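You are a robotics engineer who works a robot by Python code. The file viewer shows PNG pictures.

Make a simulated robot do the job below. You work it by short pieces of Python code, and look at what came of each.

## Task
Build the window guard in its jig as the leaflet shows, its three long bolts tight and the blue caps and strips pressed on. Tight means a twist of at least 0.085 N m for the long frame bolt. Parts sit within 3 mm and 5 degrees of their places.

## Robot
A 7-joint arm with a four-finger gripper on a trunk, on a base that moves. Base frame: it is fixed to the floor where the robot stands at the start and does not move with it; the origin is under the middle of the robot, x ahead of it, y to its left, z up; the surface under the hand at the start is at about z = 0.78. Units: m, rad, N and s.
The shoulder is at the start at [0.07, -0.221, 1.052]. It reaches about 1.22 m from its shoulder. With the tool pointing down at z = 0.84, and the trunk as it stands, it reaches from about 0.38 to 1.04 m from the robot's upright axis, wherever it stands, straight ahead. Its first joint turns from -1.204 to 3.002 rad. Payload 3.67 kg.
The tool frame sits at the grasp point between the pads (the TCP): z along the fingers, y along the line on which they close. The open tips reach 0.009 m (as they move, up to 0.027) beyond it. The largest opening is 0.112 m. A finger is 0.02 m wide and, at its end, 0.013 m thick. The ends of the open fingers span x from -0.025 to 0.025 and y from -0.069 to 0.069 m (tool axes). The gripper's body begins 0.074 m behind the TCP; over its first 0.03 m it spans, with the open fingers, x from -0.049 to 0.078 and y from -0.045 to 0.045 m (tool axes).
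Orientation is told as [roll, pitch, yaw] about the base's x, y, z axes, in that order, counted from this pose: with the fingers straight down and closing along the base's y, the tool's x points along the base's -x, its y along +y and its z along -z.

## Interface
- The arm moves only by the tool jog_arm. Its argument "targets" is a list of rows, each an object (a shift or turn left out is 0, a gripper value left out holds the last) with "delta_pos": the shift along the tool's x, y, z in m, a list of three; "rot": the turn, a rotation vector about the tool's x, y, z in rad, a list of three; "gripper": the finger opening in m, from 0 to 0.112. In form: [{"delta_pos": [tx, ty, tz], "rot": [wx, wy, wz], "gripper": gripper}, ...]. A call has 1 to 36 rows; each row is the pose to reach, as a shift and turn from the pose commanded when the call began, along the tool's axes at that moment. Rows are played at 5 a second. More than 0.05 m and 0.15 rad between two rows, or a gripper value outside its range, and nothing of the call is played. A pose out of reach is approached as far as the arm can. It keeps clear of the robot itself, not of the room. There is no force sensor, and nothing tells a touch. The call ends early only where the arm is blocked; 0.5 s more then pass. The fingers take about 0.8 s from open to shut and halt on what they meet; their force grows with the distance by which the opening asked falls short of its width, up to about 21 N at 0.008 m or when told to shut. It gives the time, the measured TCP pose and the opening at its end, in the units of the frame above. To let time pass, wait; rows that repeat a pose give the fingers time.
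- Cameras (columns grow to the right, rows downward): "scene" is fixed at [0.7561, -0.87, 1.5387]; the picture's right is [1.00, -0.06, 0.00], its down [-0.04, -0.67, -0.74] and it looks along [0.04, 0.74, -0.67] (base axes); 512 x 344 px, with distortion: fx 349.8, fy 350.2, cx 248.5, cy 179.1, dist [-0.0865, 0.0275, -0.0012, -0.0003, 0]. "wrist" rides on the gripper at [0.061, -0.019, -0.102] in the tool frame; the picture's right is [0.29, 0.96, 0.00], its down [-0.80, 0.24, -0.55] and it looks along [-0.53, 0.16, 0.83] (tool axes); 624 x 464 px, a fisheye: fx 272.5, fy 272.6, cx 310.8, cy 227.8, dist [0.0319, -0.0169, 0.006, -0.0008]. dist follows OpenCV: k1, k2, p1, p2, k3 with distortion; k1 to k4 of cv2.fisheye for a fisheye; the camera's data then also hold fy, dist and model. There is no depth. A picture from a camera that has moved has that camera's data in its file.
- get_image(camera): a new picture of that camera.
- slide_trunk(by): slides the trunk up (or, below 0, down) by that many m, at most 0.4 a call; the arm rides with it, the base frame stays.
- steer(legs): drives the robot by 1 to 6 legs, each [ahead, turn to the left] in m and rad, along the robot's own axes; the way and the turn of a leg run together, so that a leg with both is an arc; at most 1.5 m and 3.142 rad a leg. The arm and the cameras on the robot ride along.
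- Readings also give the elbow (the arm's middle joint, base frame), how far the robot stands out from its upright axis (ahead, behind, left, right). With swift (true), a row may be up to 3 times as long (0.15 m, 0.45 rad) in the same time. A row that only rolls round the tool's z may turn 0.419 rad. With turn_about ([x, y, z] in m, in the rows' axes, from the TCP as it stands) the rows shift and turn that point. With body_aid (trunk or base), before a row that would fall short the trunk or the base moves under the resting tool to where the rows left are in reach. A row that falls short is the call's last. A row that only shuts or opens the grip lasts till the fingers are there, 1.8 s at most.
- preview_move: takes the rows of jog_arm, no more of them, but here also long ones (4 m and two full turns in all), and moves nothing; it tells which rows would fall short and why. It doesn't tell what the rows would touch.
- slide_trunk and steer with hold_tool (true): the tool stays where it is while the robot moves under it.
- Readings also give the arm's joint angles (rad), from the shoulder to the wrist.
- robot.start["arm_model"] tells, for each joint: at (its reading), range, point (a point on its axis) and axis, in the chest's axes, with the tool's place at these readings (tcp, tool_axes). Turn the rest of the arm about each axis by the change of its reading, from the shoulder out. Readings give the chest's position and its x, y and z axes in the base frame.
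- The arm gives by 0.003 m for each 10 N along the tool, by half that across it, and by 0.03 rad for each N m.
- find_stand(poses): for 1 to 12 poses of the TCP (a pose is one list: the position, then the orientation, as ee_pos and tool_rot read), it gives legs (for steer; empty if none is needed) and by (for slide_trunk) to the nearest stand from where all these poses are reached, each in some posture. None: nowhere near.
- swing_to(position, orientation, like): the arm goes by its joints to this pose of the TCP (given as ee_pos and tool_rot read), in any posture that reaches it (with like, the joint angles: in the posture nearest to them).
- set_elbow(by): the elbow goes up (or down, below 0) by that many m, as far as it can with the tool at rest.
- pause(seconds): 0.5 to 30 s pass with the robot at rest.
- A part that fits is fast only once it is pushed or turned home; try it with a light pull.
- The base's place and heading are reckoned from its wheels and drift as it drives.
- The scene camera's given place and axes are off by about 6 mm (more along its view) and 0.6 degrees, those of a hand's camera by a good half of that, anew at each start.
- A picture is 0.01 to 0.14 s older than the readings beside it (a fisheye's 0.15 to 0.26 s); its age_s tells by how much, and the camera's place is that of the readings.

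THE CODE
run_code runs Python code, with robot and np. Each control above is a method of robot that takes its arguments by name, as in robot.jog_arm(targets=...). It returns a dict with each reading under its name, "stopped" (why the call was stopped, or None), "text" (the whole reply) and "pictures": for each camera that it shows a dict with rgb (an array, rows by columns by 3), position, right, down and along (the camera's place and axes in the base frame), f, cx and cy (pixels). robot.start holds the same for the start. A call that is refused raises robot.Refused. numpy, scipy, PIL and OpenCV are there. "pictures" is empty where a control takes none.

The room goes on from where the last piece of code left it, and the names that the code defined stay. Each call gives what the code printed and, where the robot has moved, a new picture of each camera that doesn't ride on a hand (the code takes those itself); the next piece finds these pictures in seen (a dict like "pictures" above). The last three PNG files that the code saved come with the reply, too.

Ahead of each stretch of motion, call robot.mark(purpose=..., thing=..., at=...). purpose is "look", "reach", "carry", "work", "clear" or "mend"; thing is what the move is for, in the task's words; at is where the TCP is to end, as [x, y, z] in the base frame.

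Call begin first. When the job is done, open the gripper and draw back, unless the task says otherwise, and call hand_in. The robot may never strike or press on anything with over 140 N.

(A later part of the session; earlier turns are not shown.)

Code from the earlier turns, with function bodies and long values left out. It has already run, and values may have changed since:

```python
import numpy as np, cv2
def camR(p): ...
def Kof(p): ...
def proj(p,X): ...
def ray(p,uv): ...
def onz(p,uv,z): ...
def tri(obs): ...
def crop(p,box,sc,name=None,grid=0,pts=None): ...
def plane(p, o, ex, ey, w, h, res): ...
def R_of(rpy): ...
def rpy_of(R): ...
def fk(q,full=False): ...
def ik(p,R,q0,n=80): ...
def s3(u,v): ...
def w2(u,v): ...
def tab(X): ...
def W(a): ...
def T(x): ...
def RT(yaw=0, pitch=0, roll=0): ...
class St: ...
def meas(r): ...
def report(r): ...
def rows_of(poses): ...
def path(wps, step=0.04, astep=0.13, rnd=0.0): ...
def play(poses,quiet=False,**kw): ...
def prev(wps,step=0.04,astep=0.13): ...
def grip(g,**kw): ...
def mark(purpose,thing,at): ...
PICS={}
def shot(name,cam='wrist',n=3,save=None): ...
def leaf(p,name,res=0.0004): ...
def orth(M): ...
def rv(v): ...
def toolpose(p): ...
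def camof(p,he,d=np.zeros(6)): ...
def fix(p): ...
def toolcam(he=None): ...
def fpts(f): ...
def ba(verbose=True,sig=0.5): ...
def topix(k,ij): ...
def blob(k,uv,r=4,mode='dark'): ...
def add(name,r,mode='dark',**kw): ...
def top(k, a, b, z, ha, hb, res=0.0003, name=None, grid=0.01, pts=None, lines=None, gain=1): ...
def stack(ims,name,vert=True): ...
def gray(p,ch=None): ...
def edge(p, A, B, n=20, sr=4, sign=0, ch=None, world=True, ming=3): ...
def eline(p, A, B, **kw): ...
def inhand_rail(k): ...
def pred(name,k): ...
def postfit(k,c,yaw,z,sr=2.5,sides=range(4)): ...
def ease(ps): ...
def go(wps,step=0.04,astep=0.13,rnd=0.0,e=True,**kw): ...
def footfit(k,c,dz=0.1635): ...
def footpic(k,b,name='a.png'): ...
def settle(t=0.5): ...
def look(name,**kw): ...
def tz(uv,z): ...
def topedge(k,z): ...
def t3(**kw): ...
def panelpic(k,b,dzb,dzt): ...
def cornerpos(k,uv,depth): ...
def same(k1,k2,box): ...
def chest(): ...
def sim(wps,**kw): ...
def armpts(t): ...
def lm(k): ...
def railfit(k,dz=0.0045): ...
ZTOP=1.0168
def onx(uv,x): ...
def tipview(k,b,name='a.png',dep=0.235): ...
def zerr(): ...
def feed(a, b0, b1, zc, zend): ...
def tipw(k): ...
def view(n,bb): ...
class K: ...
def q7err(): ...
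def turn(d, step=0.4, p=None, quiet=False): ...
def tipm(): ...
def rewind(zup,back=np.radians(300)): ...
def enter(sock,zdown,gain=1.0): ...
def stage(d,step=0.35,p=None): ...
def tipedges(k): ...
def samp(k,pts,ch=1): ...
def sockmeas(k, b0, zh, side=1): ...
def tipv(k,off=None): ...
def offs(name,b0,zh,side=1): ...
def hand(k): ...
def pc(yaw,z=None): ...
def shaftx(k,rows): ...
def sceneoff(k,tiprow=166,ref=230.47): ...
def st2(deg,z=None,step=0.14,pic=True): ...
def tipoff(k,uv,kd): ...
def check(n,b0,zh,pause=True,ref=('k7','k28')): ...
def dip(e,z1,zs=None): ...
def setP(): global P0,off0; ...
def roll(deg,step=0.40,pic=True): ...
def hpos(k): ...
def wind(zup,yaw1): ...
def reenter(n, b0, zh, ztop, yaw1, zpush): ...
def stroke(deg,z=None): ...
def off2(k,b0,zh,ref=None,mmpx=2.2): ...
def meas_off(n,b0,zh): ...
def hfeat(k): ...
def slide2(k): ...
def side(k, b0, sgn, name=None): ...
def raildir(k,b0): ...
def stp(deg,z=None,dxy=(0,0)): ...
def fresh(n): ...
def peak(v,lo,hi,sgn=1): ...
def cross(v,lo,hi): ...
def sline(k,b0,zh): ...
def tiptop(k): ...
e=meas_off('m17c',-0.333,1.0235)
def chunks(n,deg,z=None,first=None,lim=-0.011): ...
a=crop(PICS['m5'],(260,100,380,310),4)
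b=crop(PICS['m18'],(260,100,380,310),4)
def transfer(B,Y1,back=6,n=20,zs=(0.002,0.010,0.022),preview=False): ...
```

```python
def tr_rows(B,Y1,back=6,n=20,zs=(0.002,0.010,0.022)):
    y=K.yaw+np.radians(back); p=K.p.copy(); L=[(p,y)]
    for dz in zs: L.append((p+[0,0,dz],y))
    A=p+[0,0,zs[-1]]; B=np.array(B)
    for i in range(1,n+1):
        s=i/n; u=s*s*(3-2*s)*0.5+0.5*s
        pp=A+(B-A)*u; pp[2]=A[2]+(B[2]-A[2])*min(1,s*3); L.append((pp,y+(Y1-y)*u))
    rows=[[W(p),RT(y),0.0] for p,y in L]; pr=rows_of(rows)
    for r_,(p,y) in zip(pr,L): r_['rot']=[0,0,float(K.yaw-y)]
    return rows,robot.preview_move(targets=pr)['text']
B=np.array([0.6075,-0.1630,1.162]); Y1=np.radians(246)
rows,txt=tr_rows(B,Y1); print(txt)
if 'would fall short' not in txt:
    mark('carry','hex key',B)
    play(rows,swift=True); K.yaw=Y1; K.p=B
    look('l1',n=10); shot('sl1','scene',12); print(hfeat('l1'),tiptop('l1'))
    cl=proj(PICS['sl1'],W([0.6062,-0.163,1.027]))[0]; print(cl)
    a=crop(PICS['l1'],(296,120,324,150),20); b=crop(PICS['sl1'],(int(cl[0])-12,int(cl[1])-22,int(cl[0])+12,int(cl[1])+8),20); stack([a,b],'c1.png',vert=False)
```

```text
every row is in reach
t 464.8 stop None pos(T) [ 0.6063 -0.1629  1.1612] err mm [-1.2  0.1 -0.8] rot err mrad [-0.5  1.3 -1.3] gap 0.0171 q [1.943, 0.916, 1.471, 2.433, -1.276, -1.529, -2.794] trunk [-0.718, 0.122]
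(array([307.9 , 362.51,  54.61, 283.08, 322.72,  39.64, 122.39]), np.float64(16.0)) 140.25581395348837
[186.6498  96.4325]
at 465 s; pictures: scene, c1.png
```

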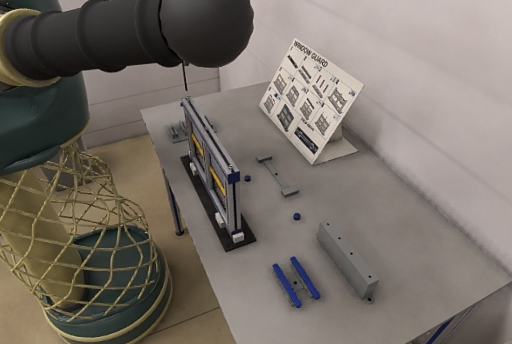

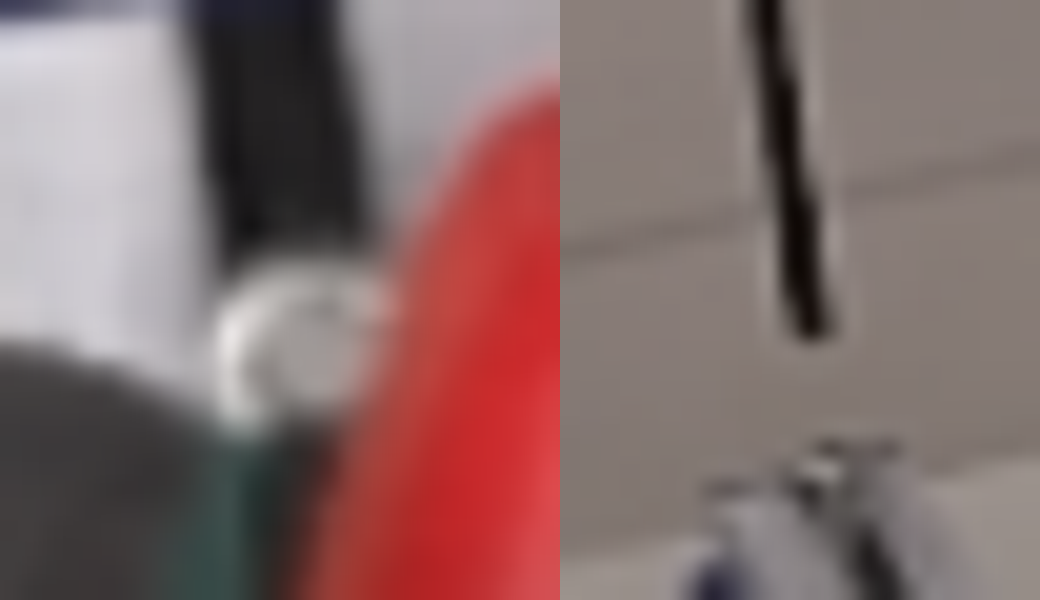

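```python
def sockmeas(k,b0,zh,side=1):
    As=np.arange(0.599,0.615,0.0001); cs=[]
    for db in ((0.008,0.010,0.012) if b0>-0.2 else (0.010,0.014,0.018,0.022)):
        v=samp(k,[[a,b0+side*db,ZTOP] for a in As]); m=v.argmin(); lo=v[max(m-15,0):m+15].min()
        l=np.where(v[:m]>(lo+min(v[:m].max(),170))/2)[0]; r=np.where(v[m:]>(lo+min(v[m:].max(),170))/2)[0]
        if len(l) and len(r): cs.append((As[l[-1]]+As[m+r[0]])/2)
    ac=np.mean(cs)
    Bs=b0+side*np.arange(0.011,0.0,-0.00005); es=[]
    for da in (0.0,0.0008):
        v=samp(k,[[ac+da,b,zh] for b in Bs]); th=(v[:40].mean()+min(v.max(),200))/2
        es.append(Bs[np.where(v>th)[0][0]])
    return np.array([ac,np.mean(es)-side*0.0045])
ps=PICS['sl1']; u=proj(ps,np.array([W([0.6065,-0.163,1.027]),W([0.6065,-0.163,1.07])])); SLOPE=(u[0,0]-u[1,0])/(u[0,1]-u[1,1]); print('slope',SLOPE,u)
t,R=toolpose(PICS['l1'])
for kd in (0.116,0.118): print(kd,proj(ps,t+R@np.array([0,0,kd])))
print(ps['rgb'].mean(2)[86:102,183:191].astype(int))
MMPX=np.linalg.norm(W([0.6065,-0.163,1.027])-np.array(ps['position']))/350*1000; REF=0.2; print(MMPX)
print(sockmeas('l1',-0.163,1.0275), T(onz(PICS['l1'],(311.2,137.0),1.0275)), sline('sl1',-0.163,1.027), off2('l1',-0.163,1.0275,REF,MMPX)*1000)
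```

```text
slope 0.12921111977361266 [[186.7482  96.4109]
 [185.0136  82.9865]]
0.116 [[185.9912  90.5328]]
0.118 [[186.0705  91.1536]]
[[131 132  19  28 139 130 126 127]
 [129 138  22  23 125 130 126 126]
 [128 137  38  20 107 131 126 126]
 [126 133  71  16  87 130 125 125]
 [125 130  94  27  79 128 124 123]
 [124 127 127 115 123 126 123 123]
 [123 123 124 125 124 122 122 122]
 [122 121 121 121 120 121 121 121]
 [120 121 121 120 120 120 121 122]
 [120 120 120 121 122 125 123 121]
 [120 120 120 107  77  91  96  91]
 [121 112 101 129 139  94  99 118]
 [106 113  82  52  91  79  98 115]
 [146 135 122  72  84  85 100 110]
 [139 137 129 109  89  73  65 108]
 [128 136 134 123 104  69  35  89]]
3.0356533032513666
[ 0.6071 -0.1624] [ 0.6075 -0.1622  1.0275] -0.02792228182619283 [-0.9316 -0.5001]
at 465 s; pictures: none, as the robot has not moved
```

```python
REF=0.08; MMPX=2.9
mark('work','left long bolt',[0.607,-0.1635,1.138])
K.p=K.p+[-0.0005,-0.0005,0]; K.p[2]=1.1455
go([(K.p,RT(K.yaw),0.0)],step=0.02,quiet=True)
e=meas_off('l2',-0.163,1.0275)
if np.linalg.norm(e)>0.0009:
    p=K.p.copy(); p[:2]+=e; play([[W(p),RT(K.yaw),0.0]],quiet=True); K.p=p
    e=meas_off('l2',-0.163,1.0275)
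dip(e*0.8,1.1375)
e=meas_off('l3',-0.163,1.0275)
ims=[crop(PICS[k],(298,126,322,150),20) for k in ('m17c','l2','l3')]; stack(ims,'c1.png',vert=False)
```

```text
l2 off mm [0.9  1.13] tiptop 140.7 z 1.1453 Zn 1.1613 zerr -0.2 slide 16.0 axis [ 0.604  -0.1639]
  l2 off mm [-0.67 -0.51] tiptop 140.2 z 1.1450 Zn 1.1609 zerr -0.5 slide 15.9 axis [ 0.6065 -0.1621]
  l3 off mm [0.75 0.29] tiptop 141.2 z 1.1422 Zn 1.1582 zerr 4.7 slide 16.0 axis [ 0.6056 -0.1609]
at 469 s; pictures: scene, c1.png
```

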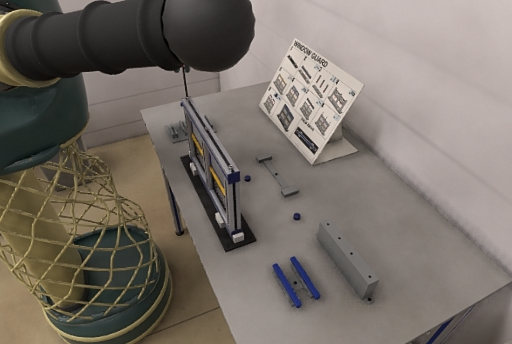

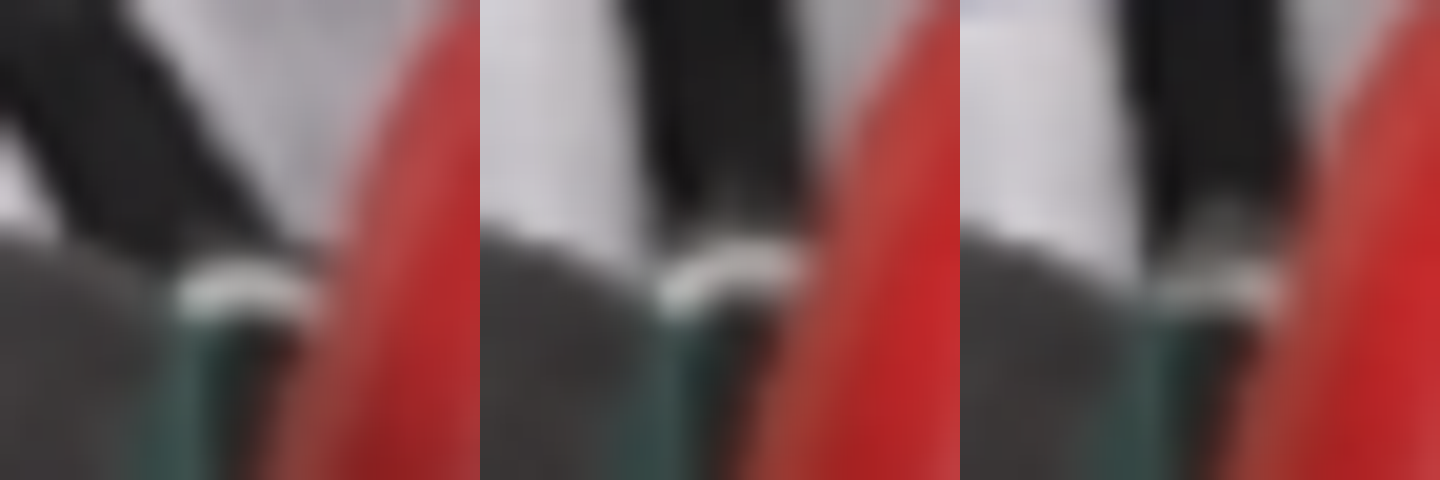

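```python
K.p[:2]+=[0.0007,-0.0010]
stroke(70,1.1380)
ims=[crop(PICS['kk'],(298,126,322,150),20)]
stroke(70)
St.last=robot.pause(seconds=0.5); shot('l4',n=4); shot('sl4','scene',8); print(sline('sl4',-0.163,1.027),sline('sl3',-0.163,1.027))
ims.append(crop(PICS['l4'],(298,126,322,150),20)); ims.append(crop(PICS['sl4'],(int(cl[0])-10,int(cl[1])-14,int(cl[0])+10,int(cl[1])+6),24)); stack(ims,'c1.png',vert=False)
```

```text
yaw 176 z 1.1423 Zn 1.1584 zerr 4.3 tip [ 0.6067 -0.163 ] twist -2.4 q7 -1.581 q7+yaw 1.491 slide 16.1
yaw 106 z 1.1420 Zn 1.1582 zerr 4.0 tip [ 0.6064 -0.163 ] twist -4.0 q7 -0.374 q7+yaw 1.476 slide 16.2
-0.6447414718862206 0.2854218264024553
at 472 s; pictures: scene, c1.png
```

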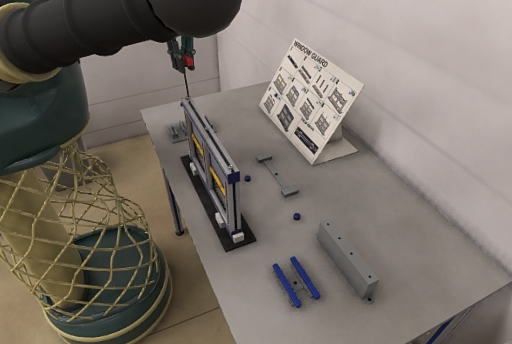

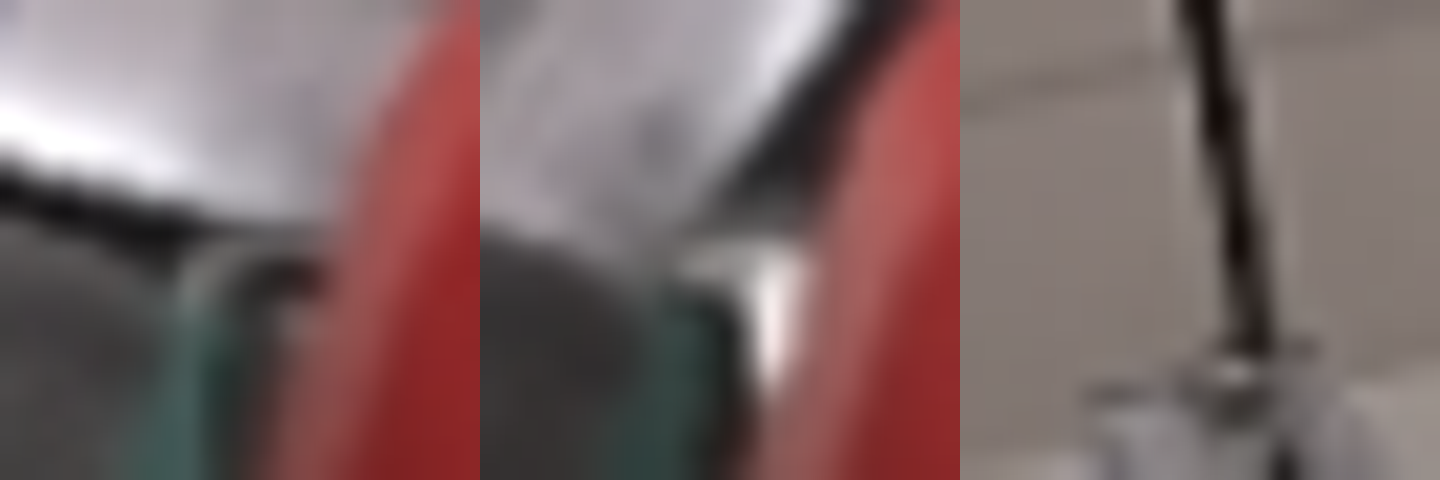

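```python
mark('mend','hex key',[0.607,-0.1635,1.149])
wind(1.1490,np.radians(246))
e=meas_off('l5',-0.163,1.0275); print(sline('sl5',-0.163,1.027),sockmeas('l5',-0.163,1.0275),hfeat('l5'))
shot('l5',n=12); shot('sl5','scene',16)
print(PICS['l5']['rgb'][132:147,305:316,1])
print(PICS['sl5']['rgb'].mean(2)[88:102,183:191].astype(int))
ims=[crop(PICS[k],(298,126,322,150),20) for k in ('l1','l5')]; ims.append(crop(PICS['sl5'],(int(cl[0])-10,int(cl[1])-14,int(cl[0])+10,int(cl[1])+6),24)); stack(ims,'c1.png',vert=False)
```

```text
l5 off mm [-0.09  0.28] tiptop 140.0 z 1.1483 Zn 1.1645 zerr -0.7 slide 16.2 axis [ 0.6066 -0.1639]
0.017910160069874337 [ 0.6075 -0.1627] (array([308.15, 363.47,  55.31, 283.12, 323.21,  40.1 , 122.68]), np.float64(16.2))
[[124  47  23  27  23  21  22  24  36  80 114]
 [128  50  29  34  33  34  38  40  43  78 106]
 [130  59  44  54  60  64  68  66  64  82  98]
 [133  73  70 101 115 115 112 107 101  97  93]
 [134  96 133 170 179 169 157 146 137 118  95]
 [146 147 216 202 171 148 130 122 139 137 110]
 [164 182 213 173 154 158 152 132 137 127 100]
 [166 207 196 148 138 152 154 134 132 111  84]
 [126 163 144  98  83  98 118 133 126  96  71]
 [ 84 107  98  71  52  54  84 124 111  83  64]
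 [ 65  79  83  74  56  45  64 103  88  68  60]
 [ 60  73  80  67  53  45  56  84  70  59  56]
 [ 61  72  78  55  42  43  54  78  66  57  54]
 [ 66  74  77  51  39  42  50  70  61  54  51]
 [ 69  74  76  51  39  40  44  60  56  53  48]]
[[129 137  26  24 123 128 125 125]
 [127 135  46  23 114 129 125 124]
 [126 133  75  23 103 129 124 123]
 [124 129  87  18  84 129 124 122]
 [123 127 103  19  77 130 124 122]
 [122 126 115  15  50 128 123 121]
 [121 123 117  45  68 125 122 122]
 [120 121 124 109 107 120 122 121]
 [120 121 121 109 117 117  99  90]
 [121 111  98 110 167 110 102 112]
 [105 112  82  43  63  64  93 114]
 [145 134 117  64  60  73  95 109]
 [138 136 125 100 114 105  64 106]
 [128 134 126 111 119  94  36  88]]
at 475 s; pictures: scene, c1.png
```

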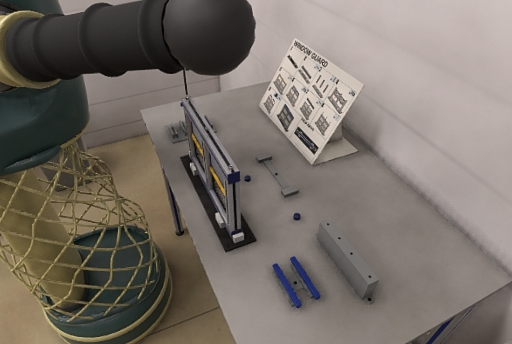

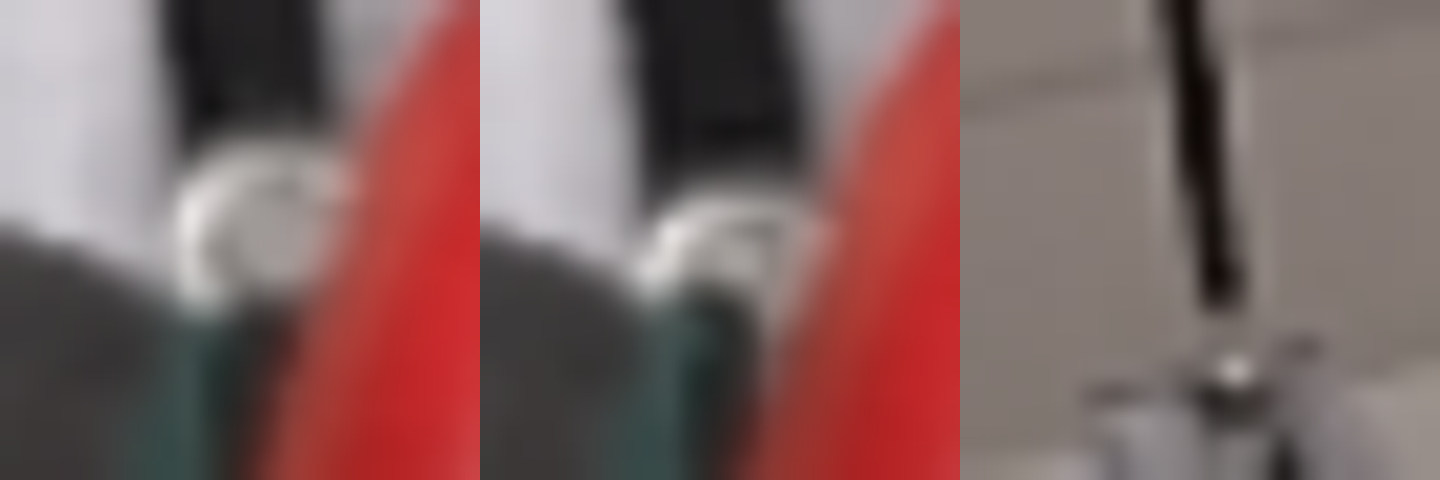

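```python
print(K.p,np.degrees(K.yaw),T(St.p),St.last['clock'])
mark('work','left long bolt',[0.608,-0.1635,1.138])
REF=-0.35
p=K.p+[0.0012,0.0002,0]; p[2]=1.1452
play([[W((K.p+p)/2),RT(K.yaw),0.0],[W(p),RT(K.yaw),0.0]],quiet=True); K.p=p
e=meas_off('l6',-0.163,1.0272); print(sline('sl6',-0.163,1.027),sockmeas('l6',-0.163,1.0272))
shot('l6',n=10); shot('sl6','scene',12)
print(PICS['l6']['rgb'][134:147,304:316,1])
def lview(a,b):
    ims=[crop(PICS[k],(298,126,322,150),20) for k in (a,b)]; ims.append(crop(PICS['s'+b],(int(cl[0])-10,int(cl[1])-14,int(cl[0])+10,int(cl[1])+6),24)); stack(ims,'c1.png',vert=False)
lview('l5','l6')
```

```text
[ 0.6081 -0.1638  1.149 ] 246.00000000000003 [ 0.6081 -0.1638  1.149 ] 474.9
  l6 off mm [ 0.64 -1.15] tiptop 139.7 z 1.1448 Zn 1.1610 zerr -0.4 slide 16.2 axis [ 0.6071 -0.1631]
-0.0019024282138673243 [ 0.6081 -0.1631]
[[153 104  39  25  30  33  33  31  28  38  86 112]
 [158 113  42  34  38  39  39  36  35  40  78  98]
 [164 119  47  49  55  55  56  57  53  52  74  89]
 [168 123  56  64  75  83  87  86  74  68  74  78]
 [165 134  86  89 109 127 134 130 118  97  82  74]
 [124 128 115 126 123 119 117 118 124 114  93  76]
 [ 85  99 103 110  88  72  72  88 114 112  90  70]
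 [ 64  74  83  86  69  50  44  66 105 107  84  66]
 [ 57  62  72  80  72  56  44  59 100  98  78  62]
 [ 53  58  69  78  66  52  45  59  94  84  67  59]
 [ 53  59  70  77  55  43  42  53  82  70  58  56]
 [ 57  64  73  76  53  41  41  48  68  61  54  52]
 [ 63  67  73  75  52  41  39  44  59  56  52  49]]
at 476 s; pictures: scene, c1.png
```

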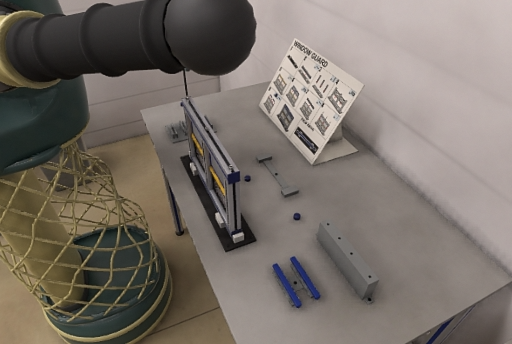

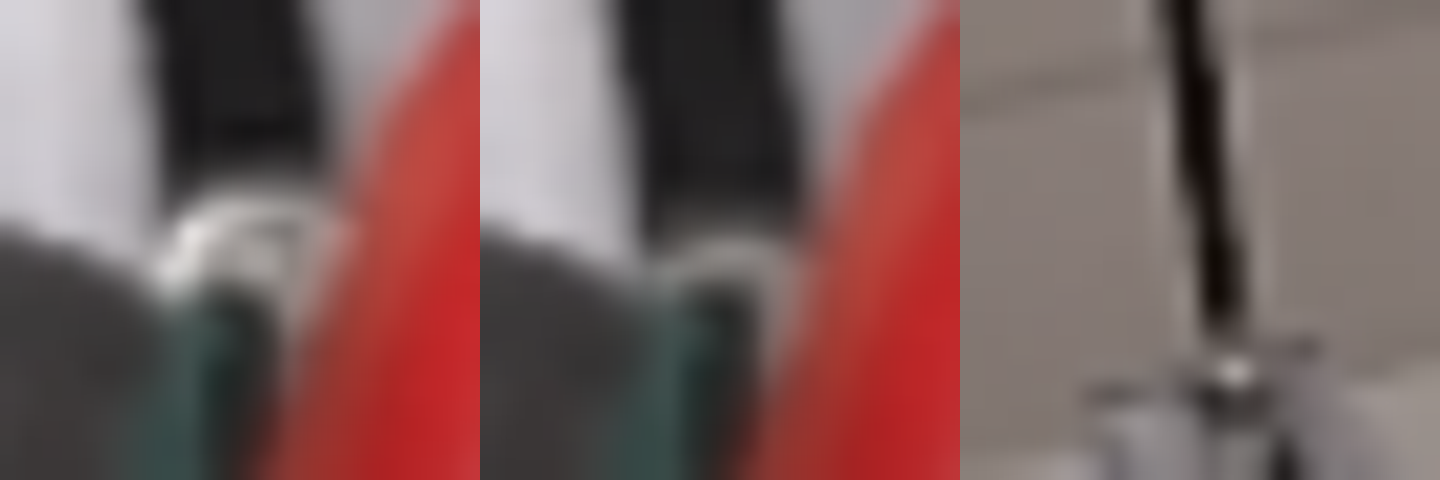

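```python
p=K.p+[0.0010,-0.0009,-0.0003]
play([[W(p),RT(K.yaw),0.0]],quiet=True); K.p=p
e=meas_off('l7',-0.163,1.0272); print(sline('sl7',-0.163,1.027),sockmeas('l7',-0.163,1.0272))
shot('l7',n=10); shot('sl7','scene',12)
print(PICS['l7']['rgb'][134:147,304:316,1]); lview('l6','l7')
```

```text
l7 off mm [-0.41  0.27] tiptop 139.8 z 1.1453 Zn 1.1614 zerr 0.4 slide 16.1 axis [ 0.6086 -0.1628]
-0.5137156580734938 [ 0.6071 -0.1613]
[[ 61  28  38  48  44  37  33  38  70 107 123 120]
 [ 70  39  66  85  74  58  47  44  61 100 116 108]
 [ 77  50  85 109  94  76  67  65  76 105 110  98]
 [ 91  56  78  93  94  92  89  92 112 130 114  88]
 [104  82 108 133 138 135 126 118 125 144 123  89]
 [ 96 114 150 142 131 125 120 113 111 120 108  84]
 [ 79 101 125 103  83  75  74  79  95 100  88  74]
 [ 65  78  91  78  64  50  43  59  95  97  81  67]
 [ 58  65  77  81  74  58  44  59  99  96  78  64]
 [ 54  60  72  80  68  53  45  58  94  84  68  60]
 [ 54  60  71  78  56  44  42  53  81  71  60  58]
 [ 58  65  74  78  54  42  41  49  69  65  58  55]
 [ 64  69  74  76  53  41  41  45  61  59  56  52]]
at 477 s; pictures: scene, c1.png
```

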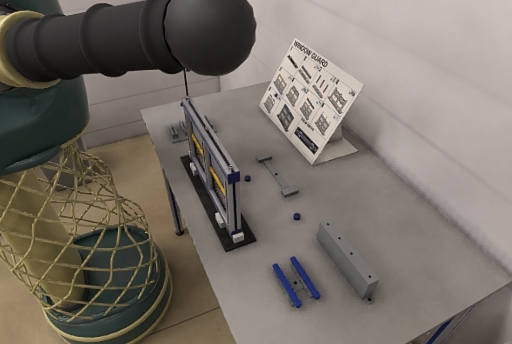

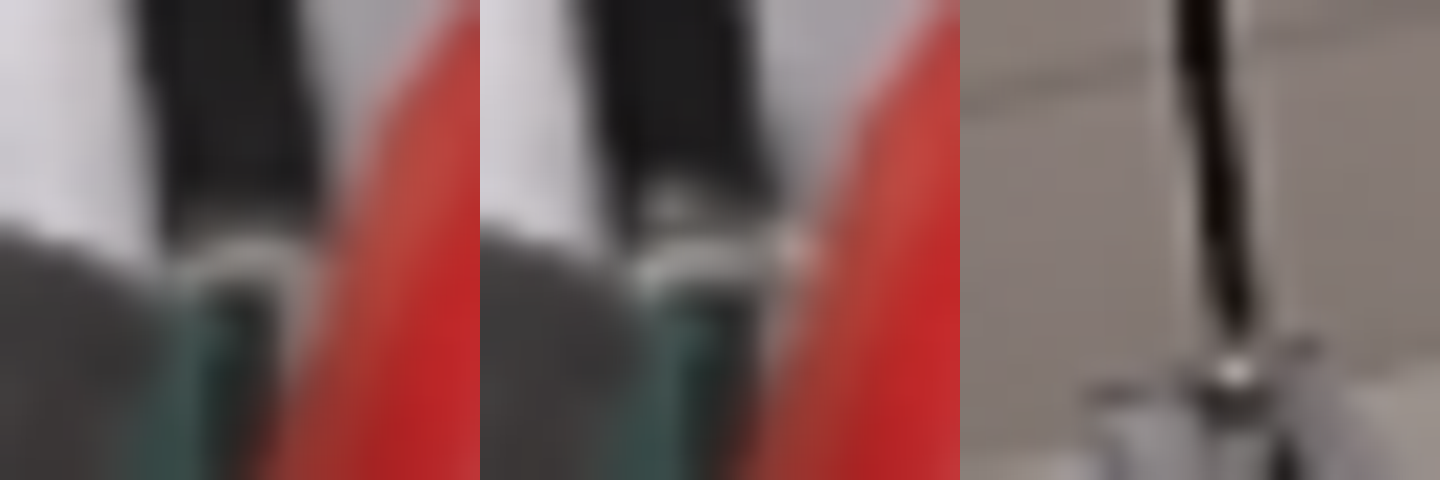

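```python
dip(np.array([-0.0002,-0.0004]),1.1385)
e=meas_off('l8',-0.163,1.0272); print(sline('sl8',-0.163,1.027))
shot('l8',n=8); print(PICS['l8']['rgb'][135:145,304:316,1]); lview('l7','l8')
```

```text
l8 off mm [-0.56  0.95] tiptop 140.0 z 1.1375 Zn 1.1537 zerr -1.0 slide 16.2 axis [ 0.6093 -0.165 ]
-0.6485725132131961
[[ 37  24  47  66  57  43  33  32  55 105 122 110]
 [ 57  42  77  93  73  54  47  45  52 101 115 100]
 [ 74  54  85  89  81  75  76  77  78 107 108  91]
 [ 89  73  99 116 123 122 114 102  94 109 101  82]
 [ 87 110 160 174 165 156 146 132 119 113  97  79]
 [ 76 102 141 147 114  94  92 102 116 107  89  74]
 [ 65  80 100 103  75  50  45  62  89  98  85  70]
 [ 58  65  78  84  74  56  41  45  68  87  79  68]
 [ 54  61  74  82  69  55  44  47  67  74  69  65]
 [ 55  61  73  80  61  47  43  48  68  69  64  62]]
at 479 s; pictures: scene, c1.png
```

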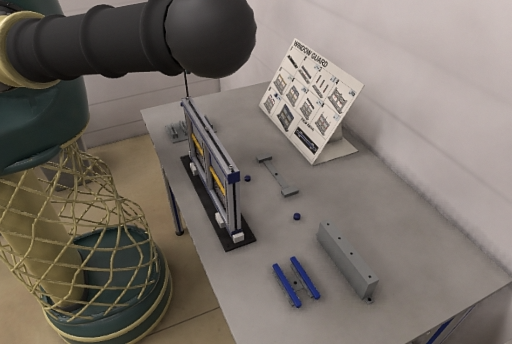

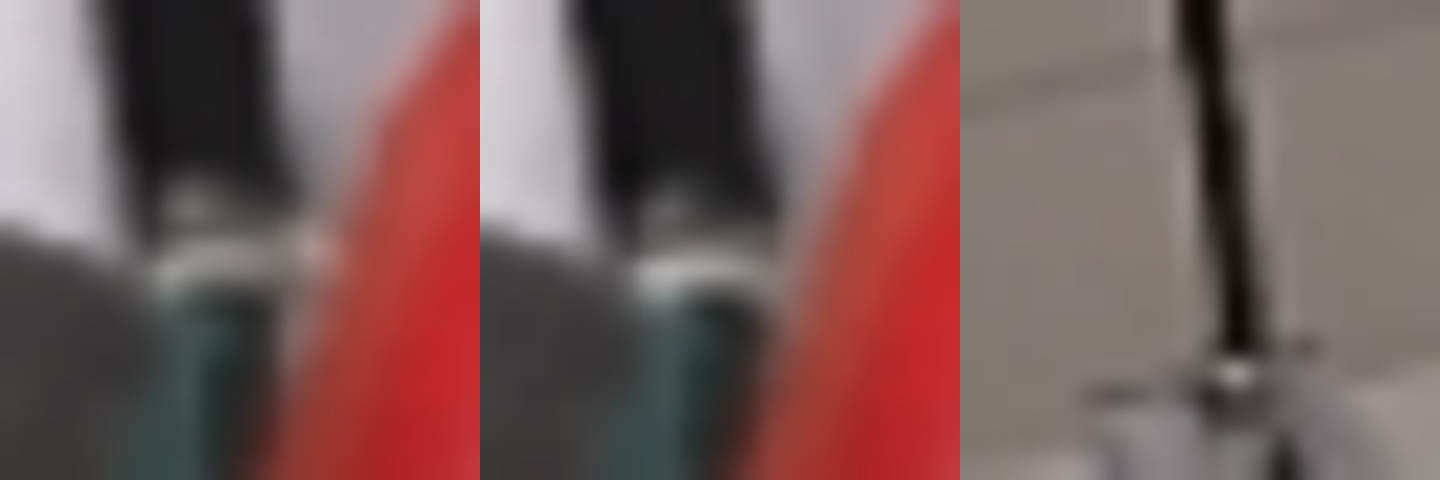

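```python
K.p[:2]+=[-0.0014,0.0012]
stroke(320,1.1348)
```

```text
yaw -74 z 1.1364 Zn 1.1527 zerr 1.6 tip [ 0.6077 -0.1629] twist 4.5 q7 2.724 q7+yaw 1.432 slide 16.3
at 482 s; pictures: scene
```

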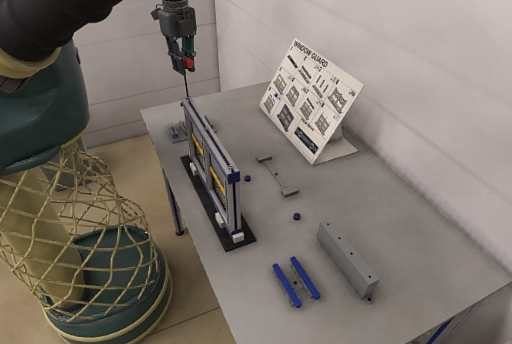

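```python
def plate_b(k,ac):
    Bs=np.arange(-0.158,-0.142,0.00005); es=[]
    for da in (-0.0085,-0.007,-0.0055):
        v=samp(k,[[ac+da,b,ZTOP] for b in Bs]); m=v.argmin(); th=(v[:60].mean()+v[m])/2; es.append(Bs[np.where(v<th)[0][0]])
    return np.mean(es)
def tippx(k):
    G=PICS[k]['rgb'][...,1].astype(float); out=[]
    for col in (309,310,311):
        v=G[134:147,col]; lo=v[7:].min(); j=len(v)-1
        while j>1 and v[j-1]<lo+35: j-=1
        hi=v[max(j-3,0):j].max(); th=(lo+min(hi,170))/2; i=j
        while i>1 and v[i-1]<th: i-=1
        while v[i]>th and i<len(v)-1: i+=1
        out.append(134+i-(th-v[i])/(v[i-1]-v[i]))
    return min(out)
for k,uv in (('l1',(311.2,137.0)),('l5',(310.3,139.9)),('l6',(310.3,142.3)),('l7',None),('l8',None),('l3',None)):
    s=sockmeas(k,-0.163,1.0272); pb=plate_b(k,s[0]); t,R=toolpose(PICS[k]); kd=0.132-hpos(k)/1000
    tip=T(onz(PICS[k],(309.3,tippx(k)+2.6),t[2]-kd))
    print(k,'a %.4f plate %.4f'%(s[0],pb),'ring-plate',None if uv is None else (T(onz(PICS[k],uv,1.0272))[1]-pb).round(4),'tip-plate %.4f'%(tip[1]-pb),'tiptop %.2f'%tippx(k))
```

```text
l1 a 0.6071 plate -0.1475 ring-plate -0.0147 tip-plate -0.0147 tiptop 140.26
l5 a 0.6076 plate -0.1479 ring-plate -0.0149 tip-plate -0.0153 tiptop 139.75
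l6 a 0.6081 plate -0.1485 ring-plate -0.0148 tip-plate -0.0141 tiptop 139.68
l7 a 0.6071 plate -0.1480 ring-plate None tip-plate -0.0142 tiptop 139.74
l8 a 0.6086 plate -0.1483 ring-plate None tip-plate -0.0160 tiptop 139.90
l3 a 0.6071 plate -0.1471 ring-plate None tip-plate -0.0149 tiptop 141.18
at 482 s; pictures: none, as the robot has not moved
```

```python
REF=-0.55; MMPX=2.9
def offL(k):
    p=PICS[k]; t,R=toolpose(p); kd=0.132-hpos(k)/1000
    s=sockmeas(k,-0.163,1.026); s[1]=plate_b(k,s[0])-0.0148; s[0]+=0.0002
    tip=T(onz(p,(310.0,tippx(k)+2.6),t[2]-kd))
    up=T(R@np.array([0.96,-0.29,0]))[:2]; up/=np.linalg.norm(up)
    el=(sline('s'+k,-0.163,1.027)-REF)*MMPX/1000
    return np.linalg.solve(np.array([up,[0.934,-0.356]]),[(s-tip[:2])@up,el])
OFF=offL
def meas2(n):
    St.last=robot.pause(seconds=0.5); shot(n,n=5); shot('s'+n,'scene',8)
    e=OFF(n); z=meas(St.last)[0][2]; s=hpos(n)
    print(' ',n,'off mm',(e*1000).round(2),'tiptop %.1f z %.4f Zn %.4f zerr %.1f'%(tippx(n),z,z+s/1000,zerr()*1000),'slide',s,'axis',tipm()[:2]); return e,z+s/1000
def reenter2(n,top_zn,yaw1,viewf=None):
    s=hpos('kk')/1000; ztop=top_zn-s
    wind(ztop+0.0050,yaw1)
    e,Zn=meas2(n+'a'); last=n+'a'
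    for it in range(3):
        if np.linalg.norm(e)<0.0008: break
        p=K.p.copy(); p[:2]+=np.clip(e*0.85,-0.003,0.003); p[2]-=np.clip(Zn-(top_zn+0.0025),-0.002,0.003)
        play([[W(p),RT(K.yaw),0.0]],quiet=True); K.p=p
        e,Zn=meas2(n+'b'); last=n+'b'
    dip(e*0.7,ztop-0.0045)
    e,Zn=meas2(n+'c'); print('  depth below top mm %.1f'%((top_zn-Zn)*1000))
    if viewf: viewf(last,n+'c')
    return e,top_zn-Zn
e,dp=reenter2('l9',1.1577,K.yaw+np.radians(306),lview)
```

```text
code158:6: RuntimeWarning: invalid value encountered in scalar divide
  xs.append((w*np.arange(x0,x0+11)).sum()/w.sum())
  l9a off mm [nan nan] tiptop 141.7 z 1.1466 Zn 1.1636 zerr 0.2 slide 17.0 axis [ 0.607  -0.1621]
Traceback (most recent call last):
  File "code173", line 27, in <module>
    e,dp=reenter2('l9',1.1577,K.yaw+np.radians(306),lview)
         ~~~~~~~~^^^^^^^^^^^^^^^^^^^^^^^^^^^^^^^^^^^^^^^^^
  File "code173", line 21, in reenter2
    play([[W(p),RT(K.yaw),0.0]],quiet=True); K.p=p
    ~~~~^^^^^^^^^^^^^^^^^^^^^^^^^^^^^^^^^^^
Refused: NaN is not a number from -1.5 to 1.5
at 486 s; pictures: scene
```

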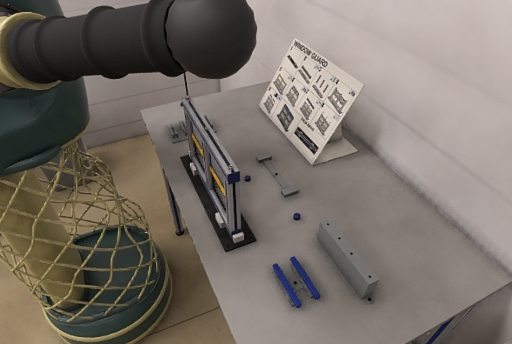

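```python
ROWS=np.arange(5,15)
def sline(k,b0,zh):
    p=PICS[k]; c=proj(p,W([0.6065,b0,zh]))[0]; g=p['rgb'].astype(float).mean(2)
    rows=int(c[1])-(ROWS if b0>-0.2 else np.arange(11,23)); xs=[]
    for y in rows:
        x0=int(c[0])-6; v=g[y,x0:x0+11]; m=v.argmin(); w=np.clip(min(v[max(m-2,0)],v[min(m+2,10)])-v,0,None); w[:max(m-2,0)]=0; w[m+3:]=0
        if w.sum()>40: xs.append((w*np.arange(x0,x0+11)).sum()/w.sum()+SLOPE*(c[1]-y))
    assert len(xs)>=5
    return c[0]-np.mean(xs)
print([(k,round(sline(k,-0.163,1.027),2)) for k in ('sl3','sl4','sl5','sl6','sl7','sl8','sl9a')])
print(PICS['l9a']['rgb'][134:147,304:316,1]); print(hfeat('l9a'), offL('l9a')*1000); lview('l8','l9a')
```

```text
[('sl3', np.float64(0.22)), ('sl4', np.float64(-0.95)), ('sl5', np.float64(0.05)), ('sl6', np.float64(0.01)), ('sl7', np.float64(-0.51)), ('sl8', np.float64(-0.67)), ('sl9a', np.float64(-0.45))]
[[ 52  19  20  34  41  44  41  35  50 101 122 119]
 [ 79  26  27  59  72  75  68  60  61  91 110 106]
 [ 97  31  38  93 108 112 109 100  92  90  97  93]
 [120  47  53 131 151 164 170 159 140 113  94  81]
 [139  87 103 194 213 208 200 193 185 164 118  82]
 [112 122 160 205 196 187 187 184 170 153 118  85]
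 [ 79 108 149 174 166 171 181 177 160 136 103  76]
 [ 62  78 106 122 124 139 151 149 149 125  90  68]
 [ 55  61  76  84  84  92  95  95 106  98  77  65]
 [ 53  58  70  77  62  53  48  45  53  62  63  60]
 [ 54  60  71  77  57  41  39  41  46  59  62  57]
 [ 59  65  73  78  56  42  40  43  48  60  62  55]
 [ 65  69  75  77  57  43  39  46  61  63  61  52]]
(array([308.37, 362.87,  54.51, 283.08, 323.22,  40.14, 123.24]), np.float64(17.0)) [-0.5089 -2.1282]
at 486 s; pictures: c1.png
```

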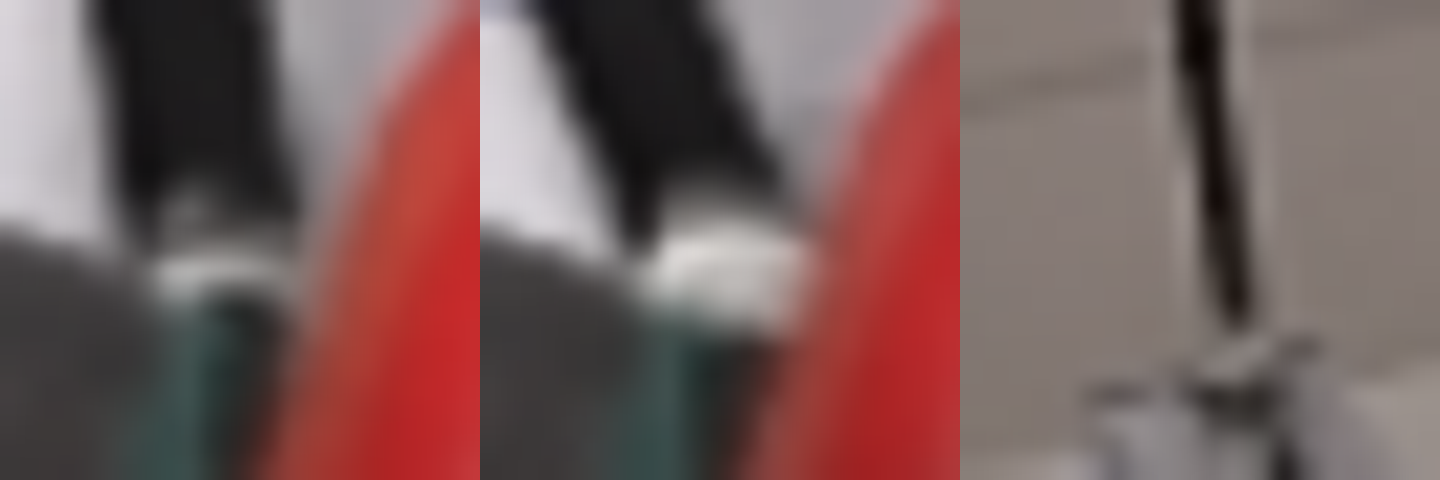

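```python
k='l9a'; s=sockmeas(k,-0.163,1.026); t,R=toolpose(PICS[k])
print(s,plate_b(k,s[0]),T(onz(PICS[k],(310.0,142.3),1.0265)),T(onz(PICS[k],(311,144.7),t[2]-0.115)),T(t+R@np.array([0,0,0.115])))
stack([top(kk,0.607,-0.158,ZTOP,0.015,0.015,res=0.00006,grid=0.002) for kk in ('l5','l9a')],'c1.png',vert=False)
```

```text
[ 0.6073 -0.1618] -0.1508500000000008 [ 0.6073 -0.1627  1.0265] [ 0.6077 -0.1638  1.031 ] [ 0.6077 -0.1623  1.031 ]
at 486 s; pictures: c1.png
```

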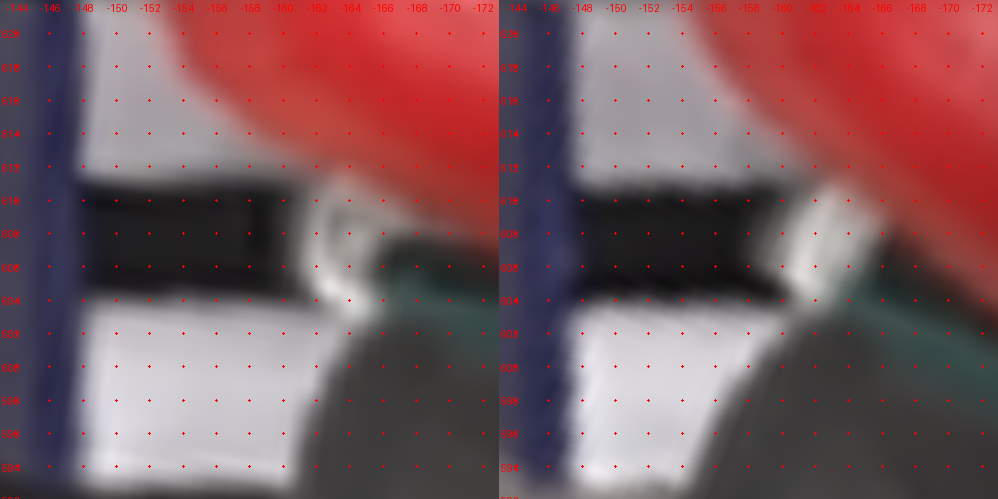

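```python
def plate_b(k,ac):
    Bs=np.arange(-0.153,-0.143,0.00005); es=[]
    for da in (-0.007,-0.0055,0.0055,0.007):
        v=samp(k,[[ac+da,b,ZTOP] for b in Bs]); m=v.argmin(); th=(v[:40].mean()+v[m])/2; es.append(Bs[np.where(v<th)[0][0]])
    return np.median(es)
def tippx(k):
    G=PICS[k]['rgb'][...,1].astype(float); out=[]
    for col in (310,311):
        v=G[134:149,col]; lo=v[7:].min(); j=7+v[7:].argmin()
        while j>1 and v[j-1]<lo+35: j-=1
        hi=v[max(j-3,0):j].max(); th=(lo+min(hi,170))/2; i=j
        while i>1 and v[i-1]<th: i-=1
        while v[i]>th and i<len(v)-1: i+=1
        out.append(134+i-(th-v[i])/(v[i-1]-v[i]))
    return min(out)
print([(k,(offL(k)*1000).round(2)) for k in ('l5','l6','l7','l8','l9a')])
def settle(n,top_zn,e,Zn,viewf=None,last=None):
    assert np.all(np.isfinite(e)) and np.linalg.norm(e)<0.004
    for it in range(3):
        if np.linalg.norm(e)<0.0008: break
        p=K.p.copy(); p[:2]+=np.clip(e*0.85,-0.003,0.003); p[2]-=np.clip(Zn-(top_zn+0.0025),-0.002,0.003)
        play([[W(p),RT(K.yaw),0.0]],quiet=True); K.p=p
        e,Zn=meas2(n+'b'); last=n+'b'
        assert np.all(np.isfinite(e)) and np.linalg.norm(e)<0.004
    dip(e*0.7,top_zn-hpos(last)/1000-0.0045)
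    e,Zn=meas2(n+'c'); print('  depth below top mm %.1f'%((top_zn-Zn)*1000))
    if viewf: viewf(last,n+'c')
    return e,top_zn-Zn
def reenter2(n,top_zn,yaw1,viewf=None):
    wind(top_zn-hpos('kk')/1000+0.0048,yaw1)
    e,Zn=meas2(n+'a')
    return settle(n,top_zn,e,Zn,viewf,n+'a')
e,dp=settle('l9',1.1577,offL('l9a'),1.1636,lview,'l9a')
```

```text
[('l5', array([2.06, 0.54])), ('l6', array([ 1.43, -0.83])), ('l7', array([-0.1 , -0.62])), ('l8', array([0.09, 1.19])), ('l9a', array([0.66, 0.93]))]
  l9b off mm [-0.13  0.44] tiptop 141.8 z 1.1435 Zn 1.1605 zerr 0.1 slide 17.0 axis [ 0.6073 -0.1619]
  l9c off mm [-0.35  1.33] tiptop 142.4 z 1.1377 Zn 1.1547 zerr 1.5 slide 17.0 axis [ 0.6079 -0.1625]
  depth below top mm 3.0
at 489 s; pictures: scene, c1.png
```

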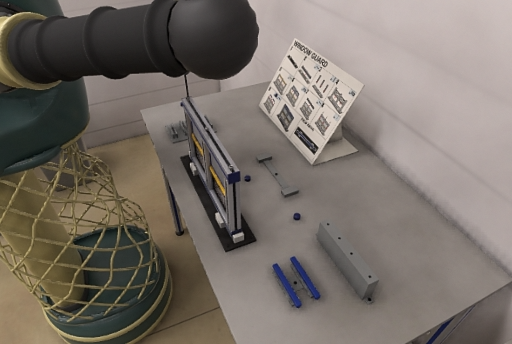

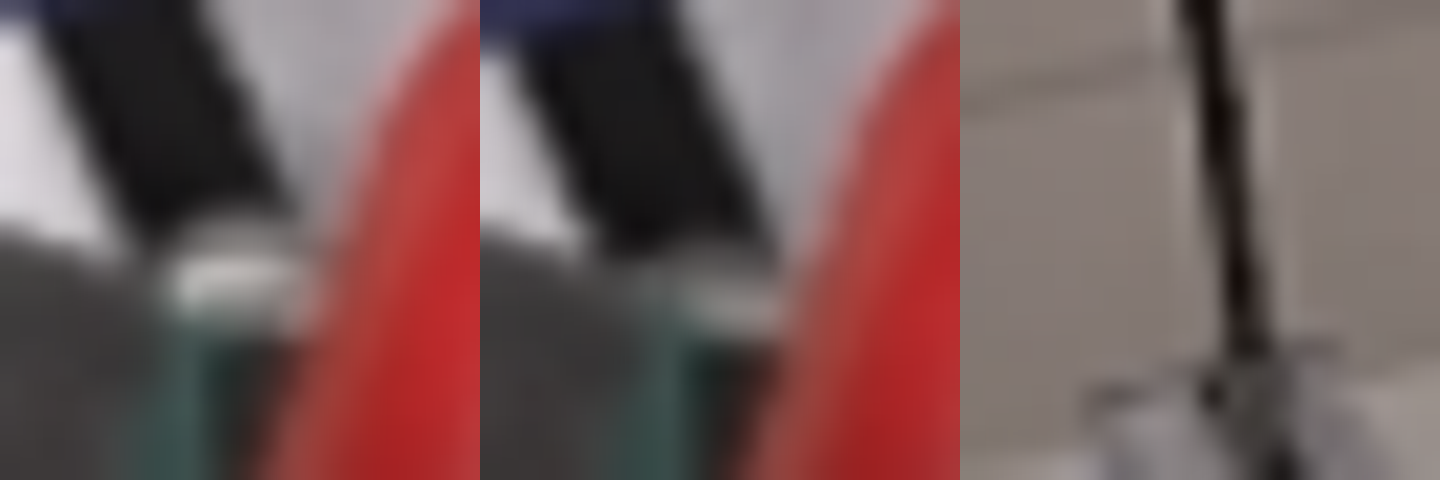

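```python
K.p[:2]+=[-0.0002,-0.0004]
stroke(306,1.1332)
e,dp=reenter2('l10',1.1569,K.yaw+np.radians(306),lview)
```

```text
yaw -74 z 1.1354 Zn 1.1524 zerr 2.2 tip [ 0.6083 -0.1626] twist 3.5 q7 2.740 q7+yaw 1.448 slide 17.0
  l10a off mm [ 0.35 -0.33] tiptop 141.6 z 1.1438 Zn 1.1616 zerr -0.9 slide 17.8 axis [ 0.6073 -0.1613]
  l10c off mm [0.25 1.19] tiptop 142.4 z 1.1350 Zn 1.1528 zerr 0.4 slide 17.8 axis [ 0.6075 -0.1629]
  depth below top mm 4.1
at 498 s; pictures: scene, c1.png
```

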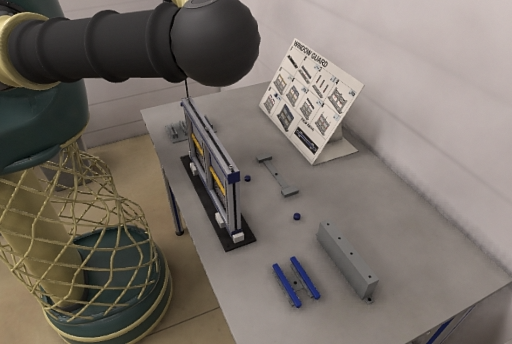

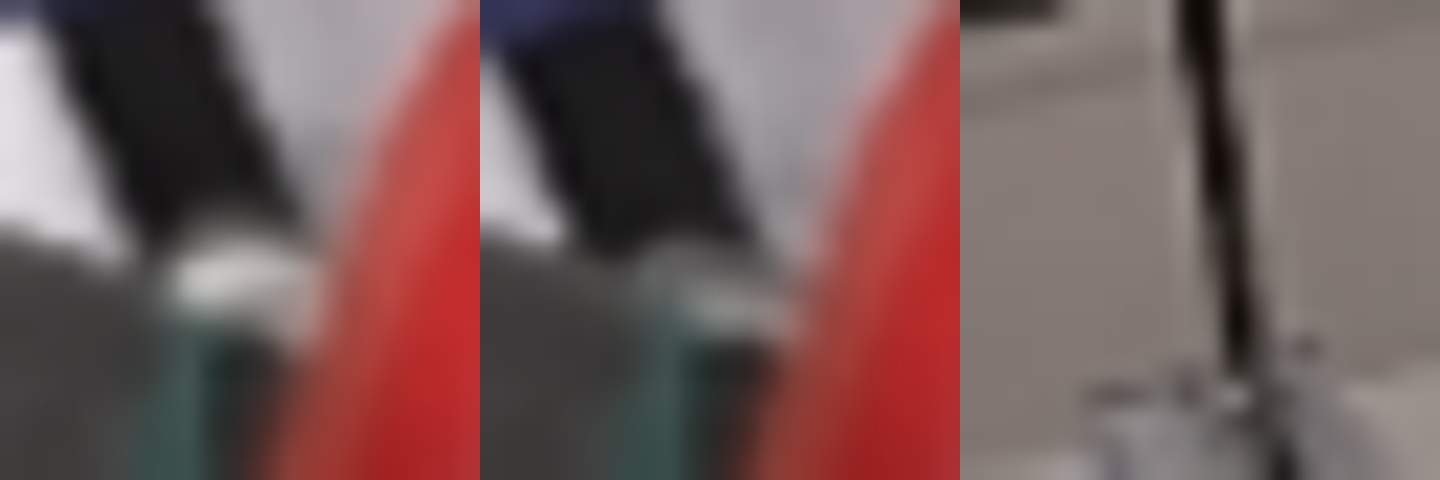

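```python
K.p[:2]+=[-0.0003,-0.0003]
stroke(153,1.1318)
if q7err()>-0.008: stroke(153)
if q7err()>-0.008: e,dp=reenter2('l11',1.1561,K.yaw+np.radians(306),lview)
```

```text
yaw 79 z 1.1340 Zn 1.1517 zerr 2.2 tip [ 0.6073 -0.1629] twist -2.2 q7 0.112 q7+yaw 1.491 slide 17.7
yaw -74 z 1.1337 Zn 1.1514 zerr 1.9 tip [ 0.6077 -0.1645] twist 2.5 q7 2.752 q7+yaw 1.460 slide 17.7
  l11a off mm [0.41 0.81] tiptop 141.9 z 1.1428 Zn 1.1611 zerr -0.4 slide 18.3 axis [ 0.6078 -0.1624]
  l11b off mm [ 0.04 -0.63] tiptop 142.2 z 1.1419 Zn 1.1602 zerr 1.2 slide 18.3 axis [ 0.607  -0.1612]
  l11c off mm [-0.11  0.2 ] tiptop 141.2 z 1.1350 Zn 1.1533 zerr 1.7 slide 18.3 axis [ 0.6082 -0.1632]
  depth below top mm 2.8
at 509 s; pictures: scene, c1.png
```

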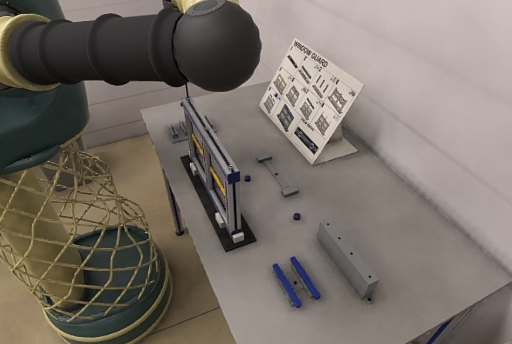

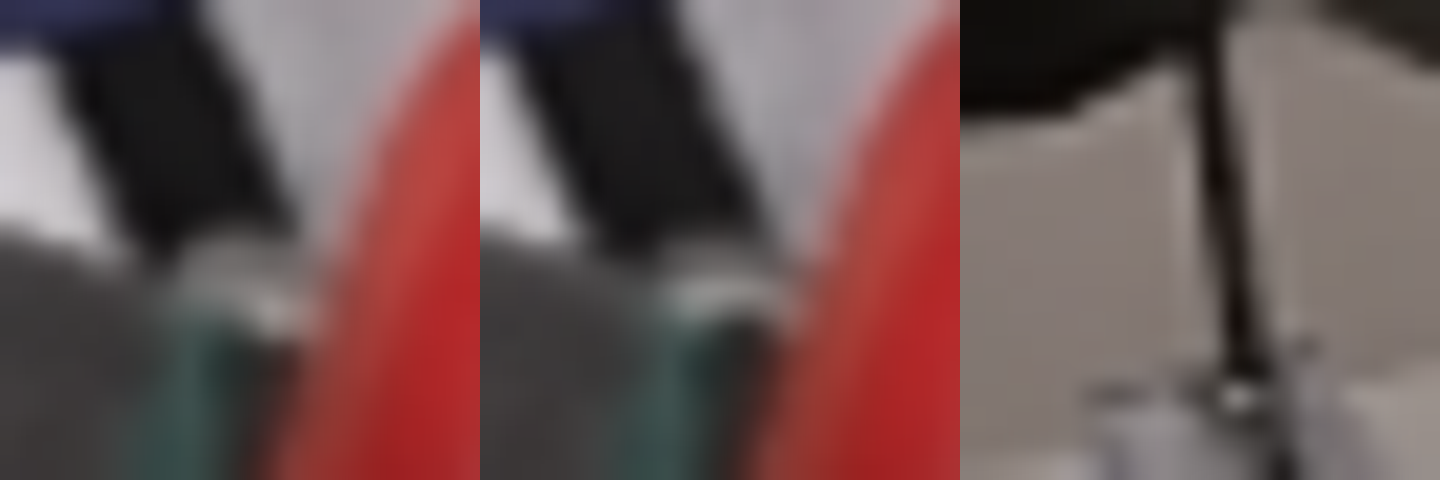

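```python
def sline(k,b0,zh):
    p=PICS[k]; c=proj(p,W([0.6065,b0,zh]))[0]; g=p['rgb'].astype(float).mean(2)
    rows=int(c[1])-(np.arange(3,15) if b0>-0.2 else np.arange(11,23)); xs=[]
    for y in rows:
        x0=int(c[0])-6; v=g[y,x0:x0+11]; m=3+v[3:9].argmin(); 
        if min(v[m-2],v[m+2])<85 or v[m]>50: continue
        w=np.clip(min(v[m-2],v[m+2])-v,0,None); w[:m-2]=0; w[m+3:]=0
        xs.append((w*np.arange(x0,x0+11)).sum()/w.sum()+SLOPE*(c[1]-y))
    assert len(xs)>=3
    return c[0]-np.mean(xs)
print([(k,round(sline(k,-0.163,1.027),2)) for k in ('sl7','sl8','sl9c','sl10c','sl11a','sl11b','sl11c')], St.last['elbow'])
K.p[:2]+=[-0.0005,0.0]
hit=chunks(4,76.5,z=1.1305,lim=-0.008)
print(St.last['elbow'])
```

```text
[('sl7', np.float64(-0.5)), ('sl8', np.float64(-0.67)), ('sl9c', np.float64(-0.84)), ('sl10c', np.float64(-0.62)), ('sl11a', np.float64(-0.5)), ('sl11b', np.float64(-0.44)), ('sl11c', np.float64(-0.6))] [0.7376, -0.4028, 1.3552]
yaw 156 z 1.1323 Zn 1.1514 zerr 1.8 tip [ 0.6074 -0.1624] twist -1.0 q7 -1.203 q7+yaw 1.511 slide 19.1
yaw 79 z 1.1321 Zn 1.1505 zerr 1.6 tip [ 0.607  -0.1629] twist 1.8 q7 0.122 q7+yaw 1.501 slide 18.4
yaw 3 z 1.1318 Zn 1.1493 zerr 1.3 tip [ 0.6075 -0.1631] twist -5.3 q7 1.443 q7+yaw 1.487 slide 17.5
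yaw -74 z 1.1318 Zn 1.1499 zerr 1.3 tip [ 0.6082 -0.1636] twist 3.5 q7 2.761 q7+yaw 1.469 slide 18.1
[0.7134, -0.4016, 1.4521]
at 514 s; pictures: scene
```

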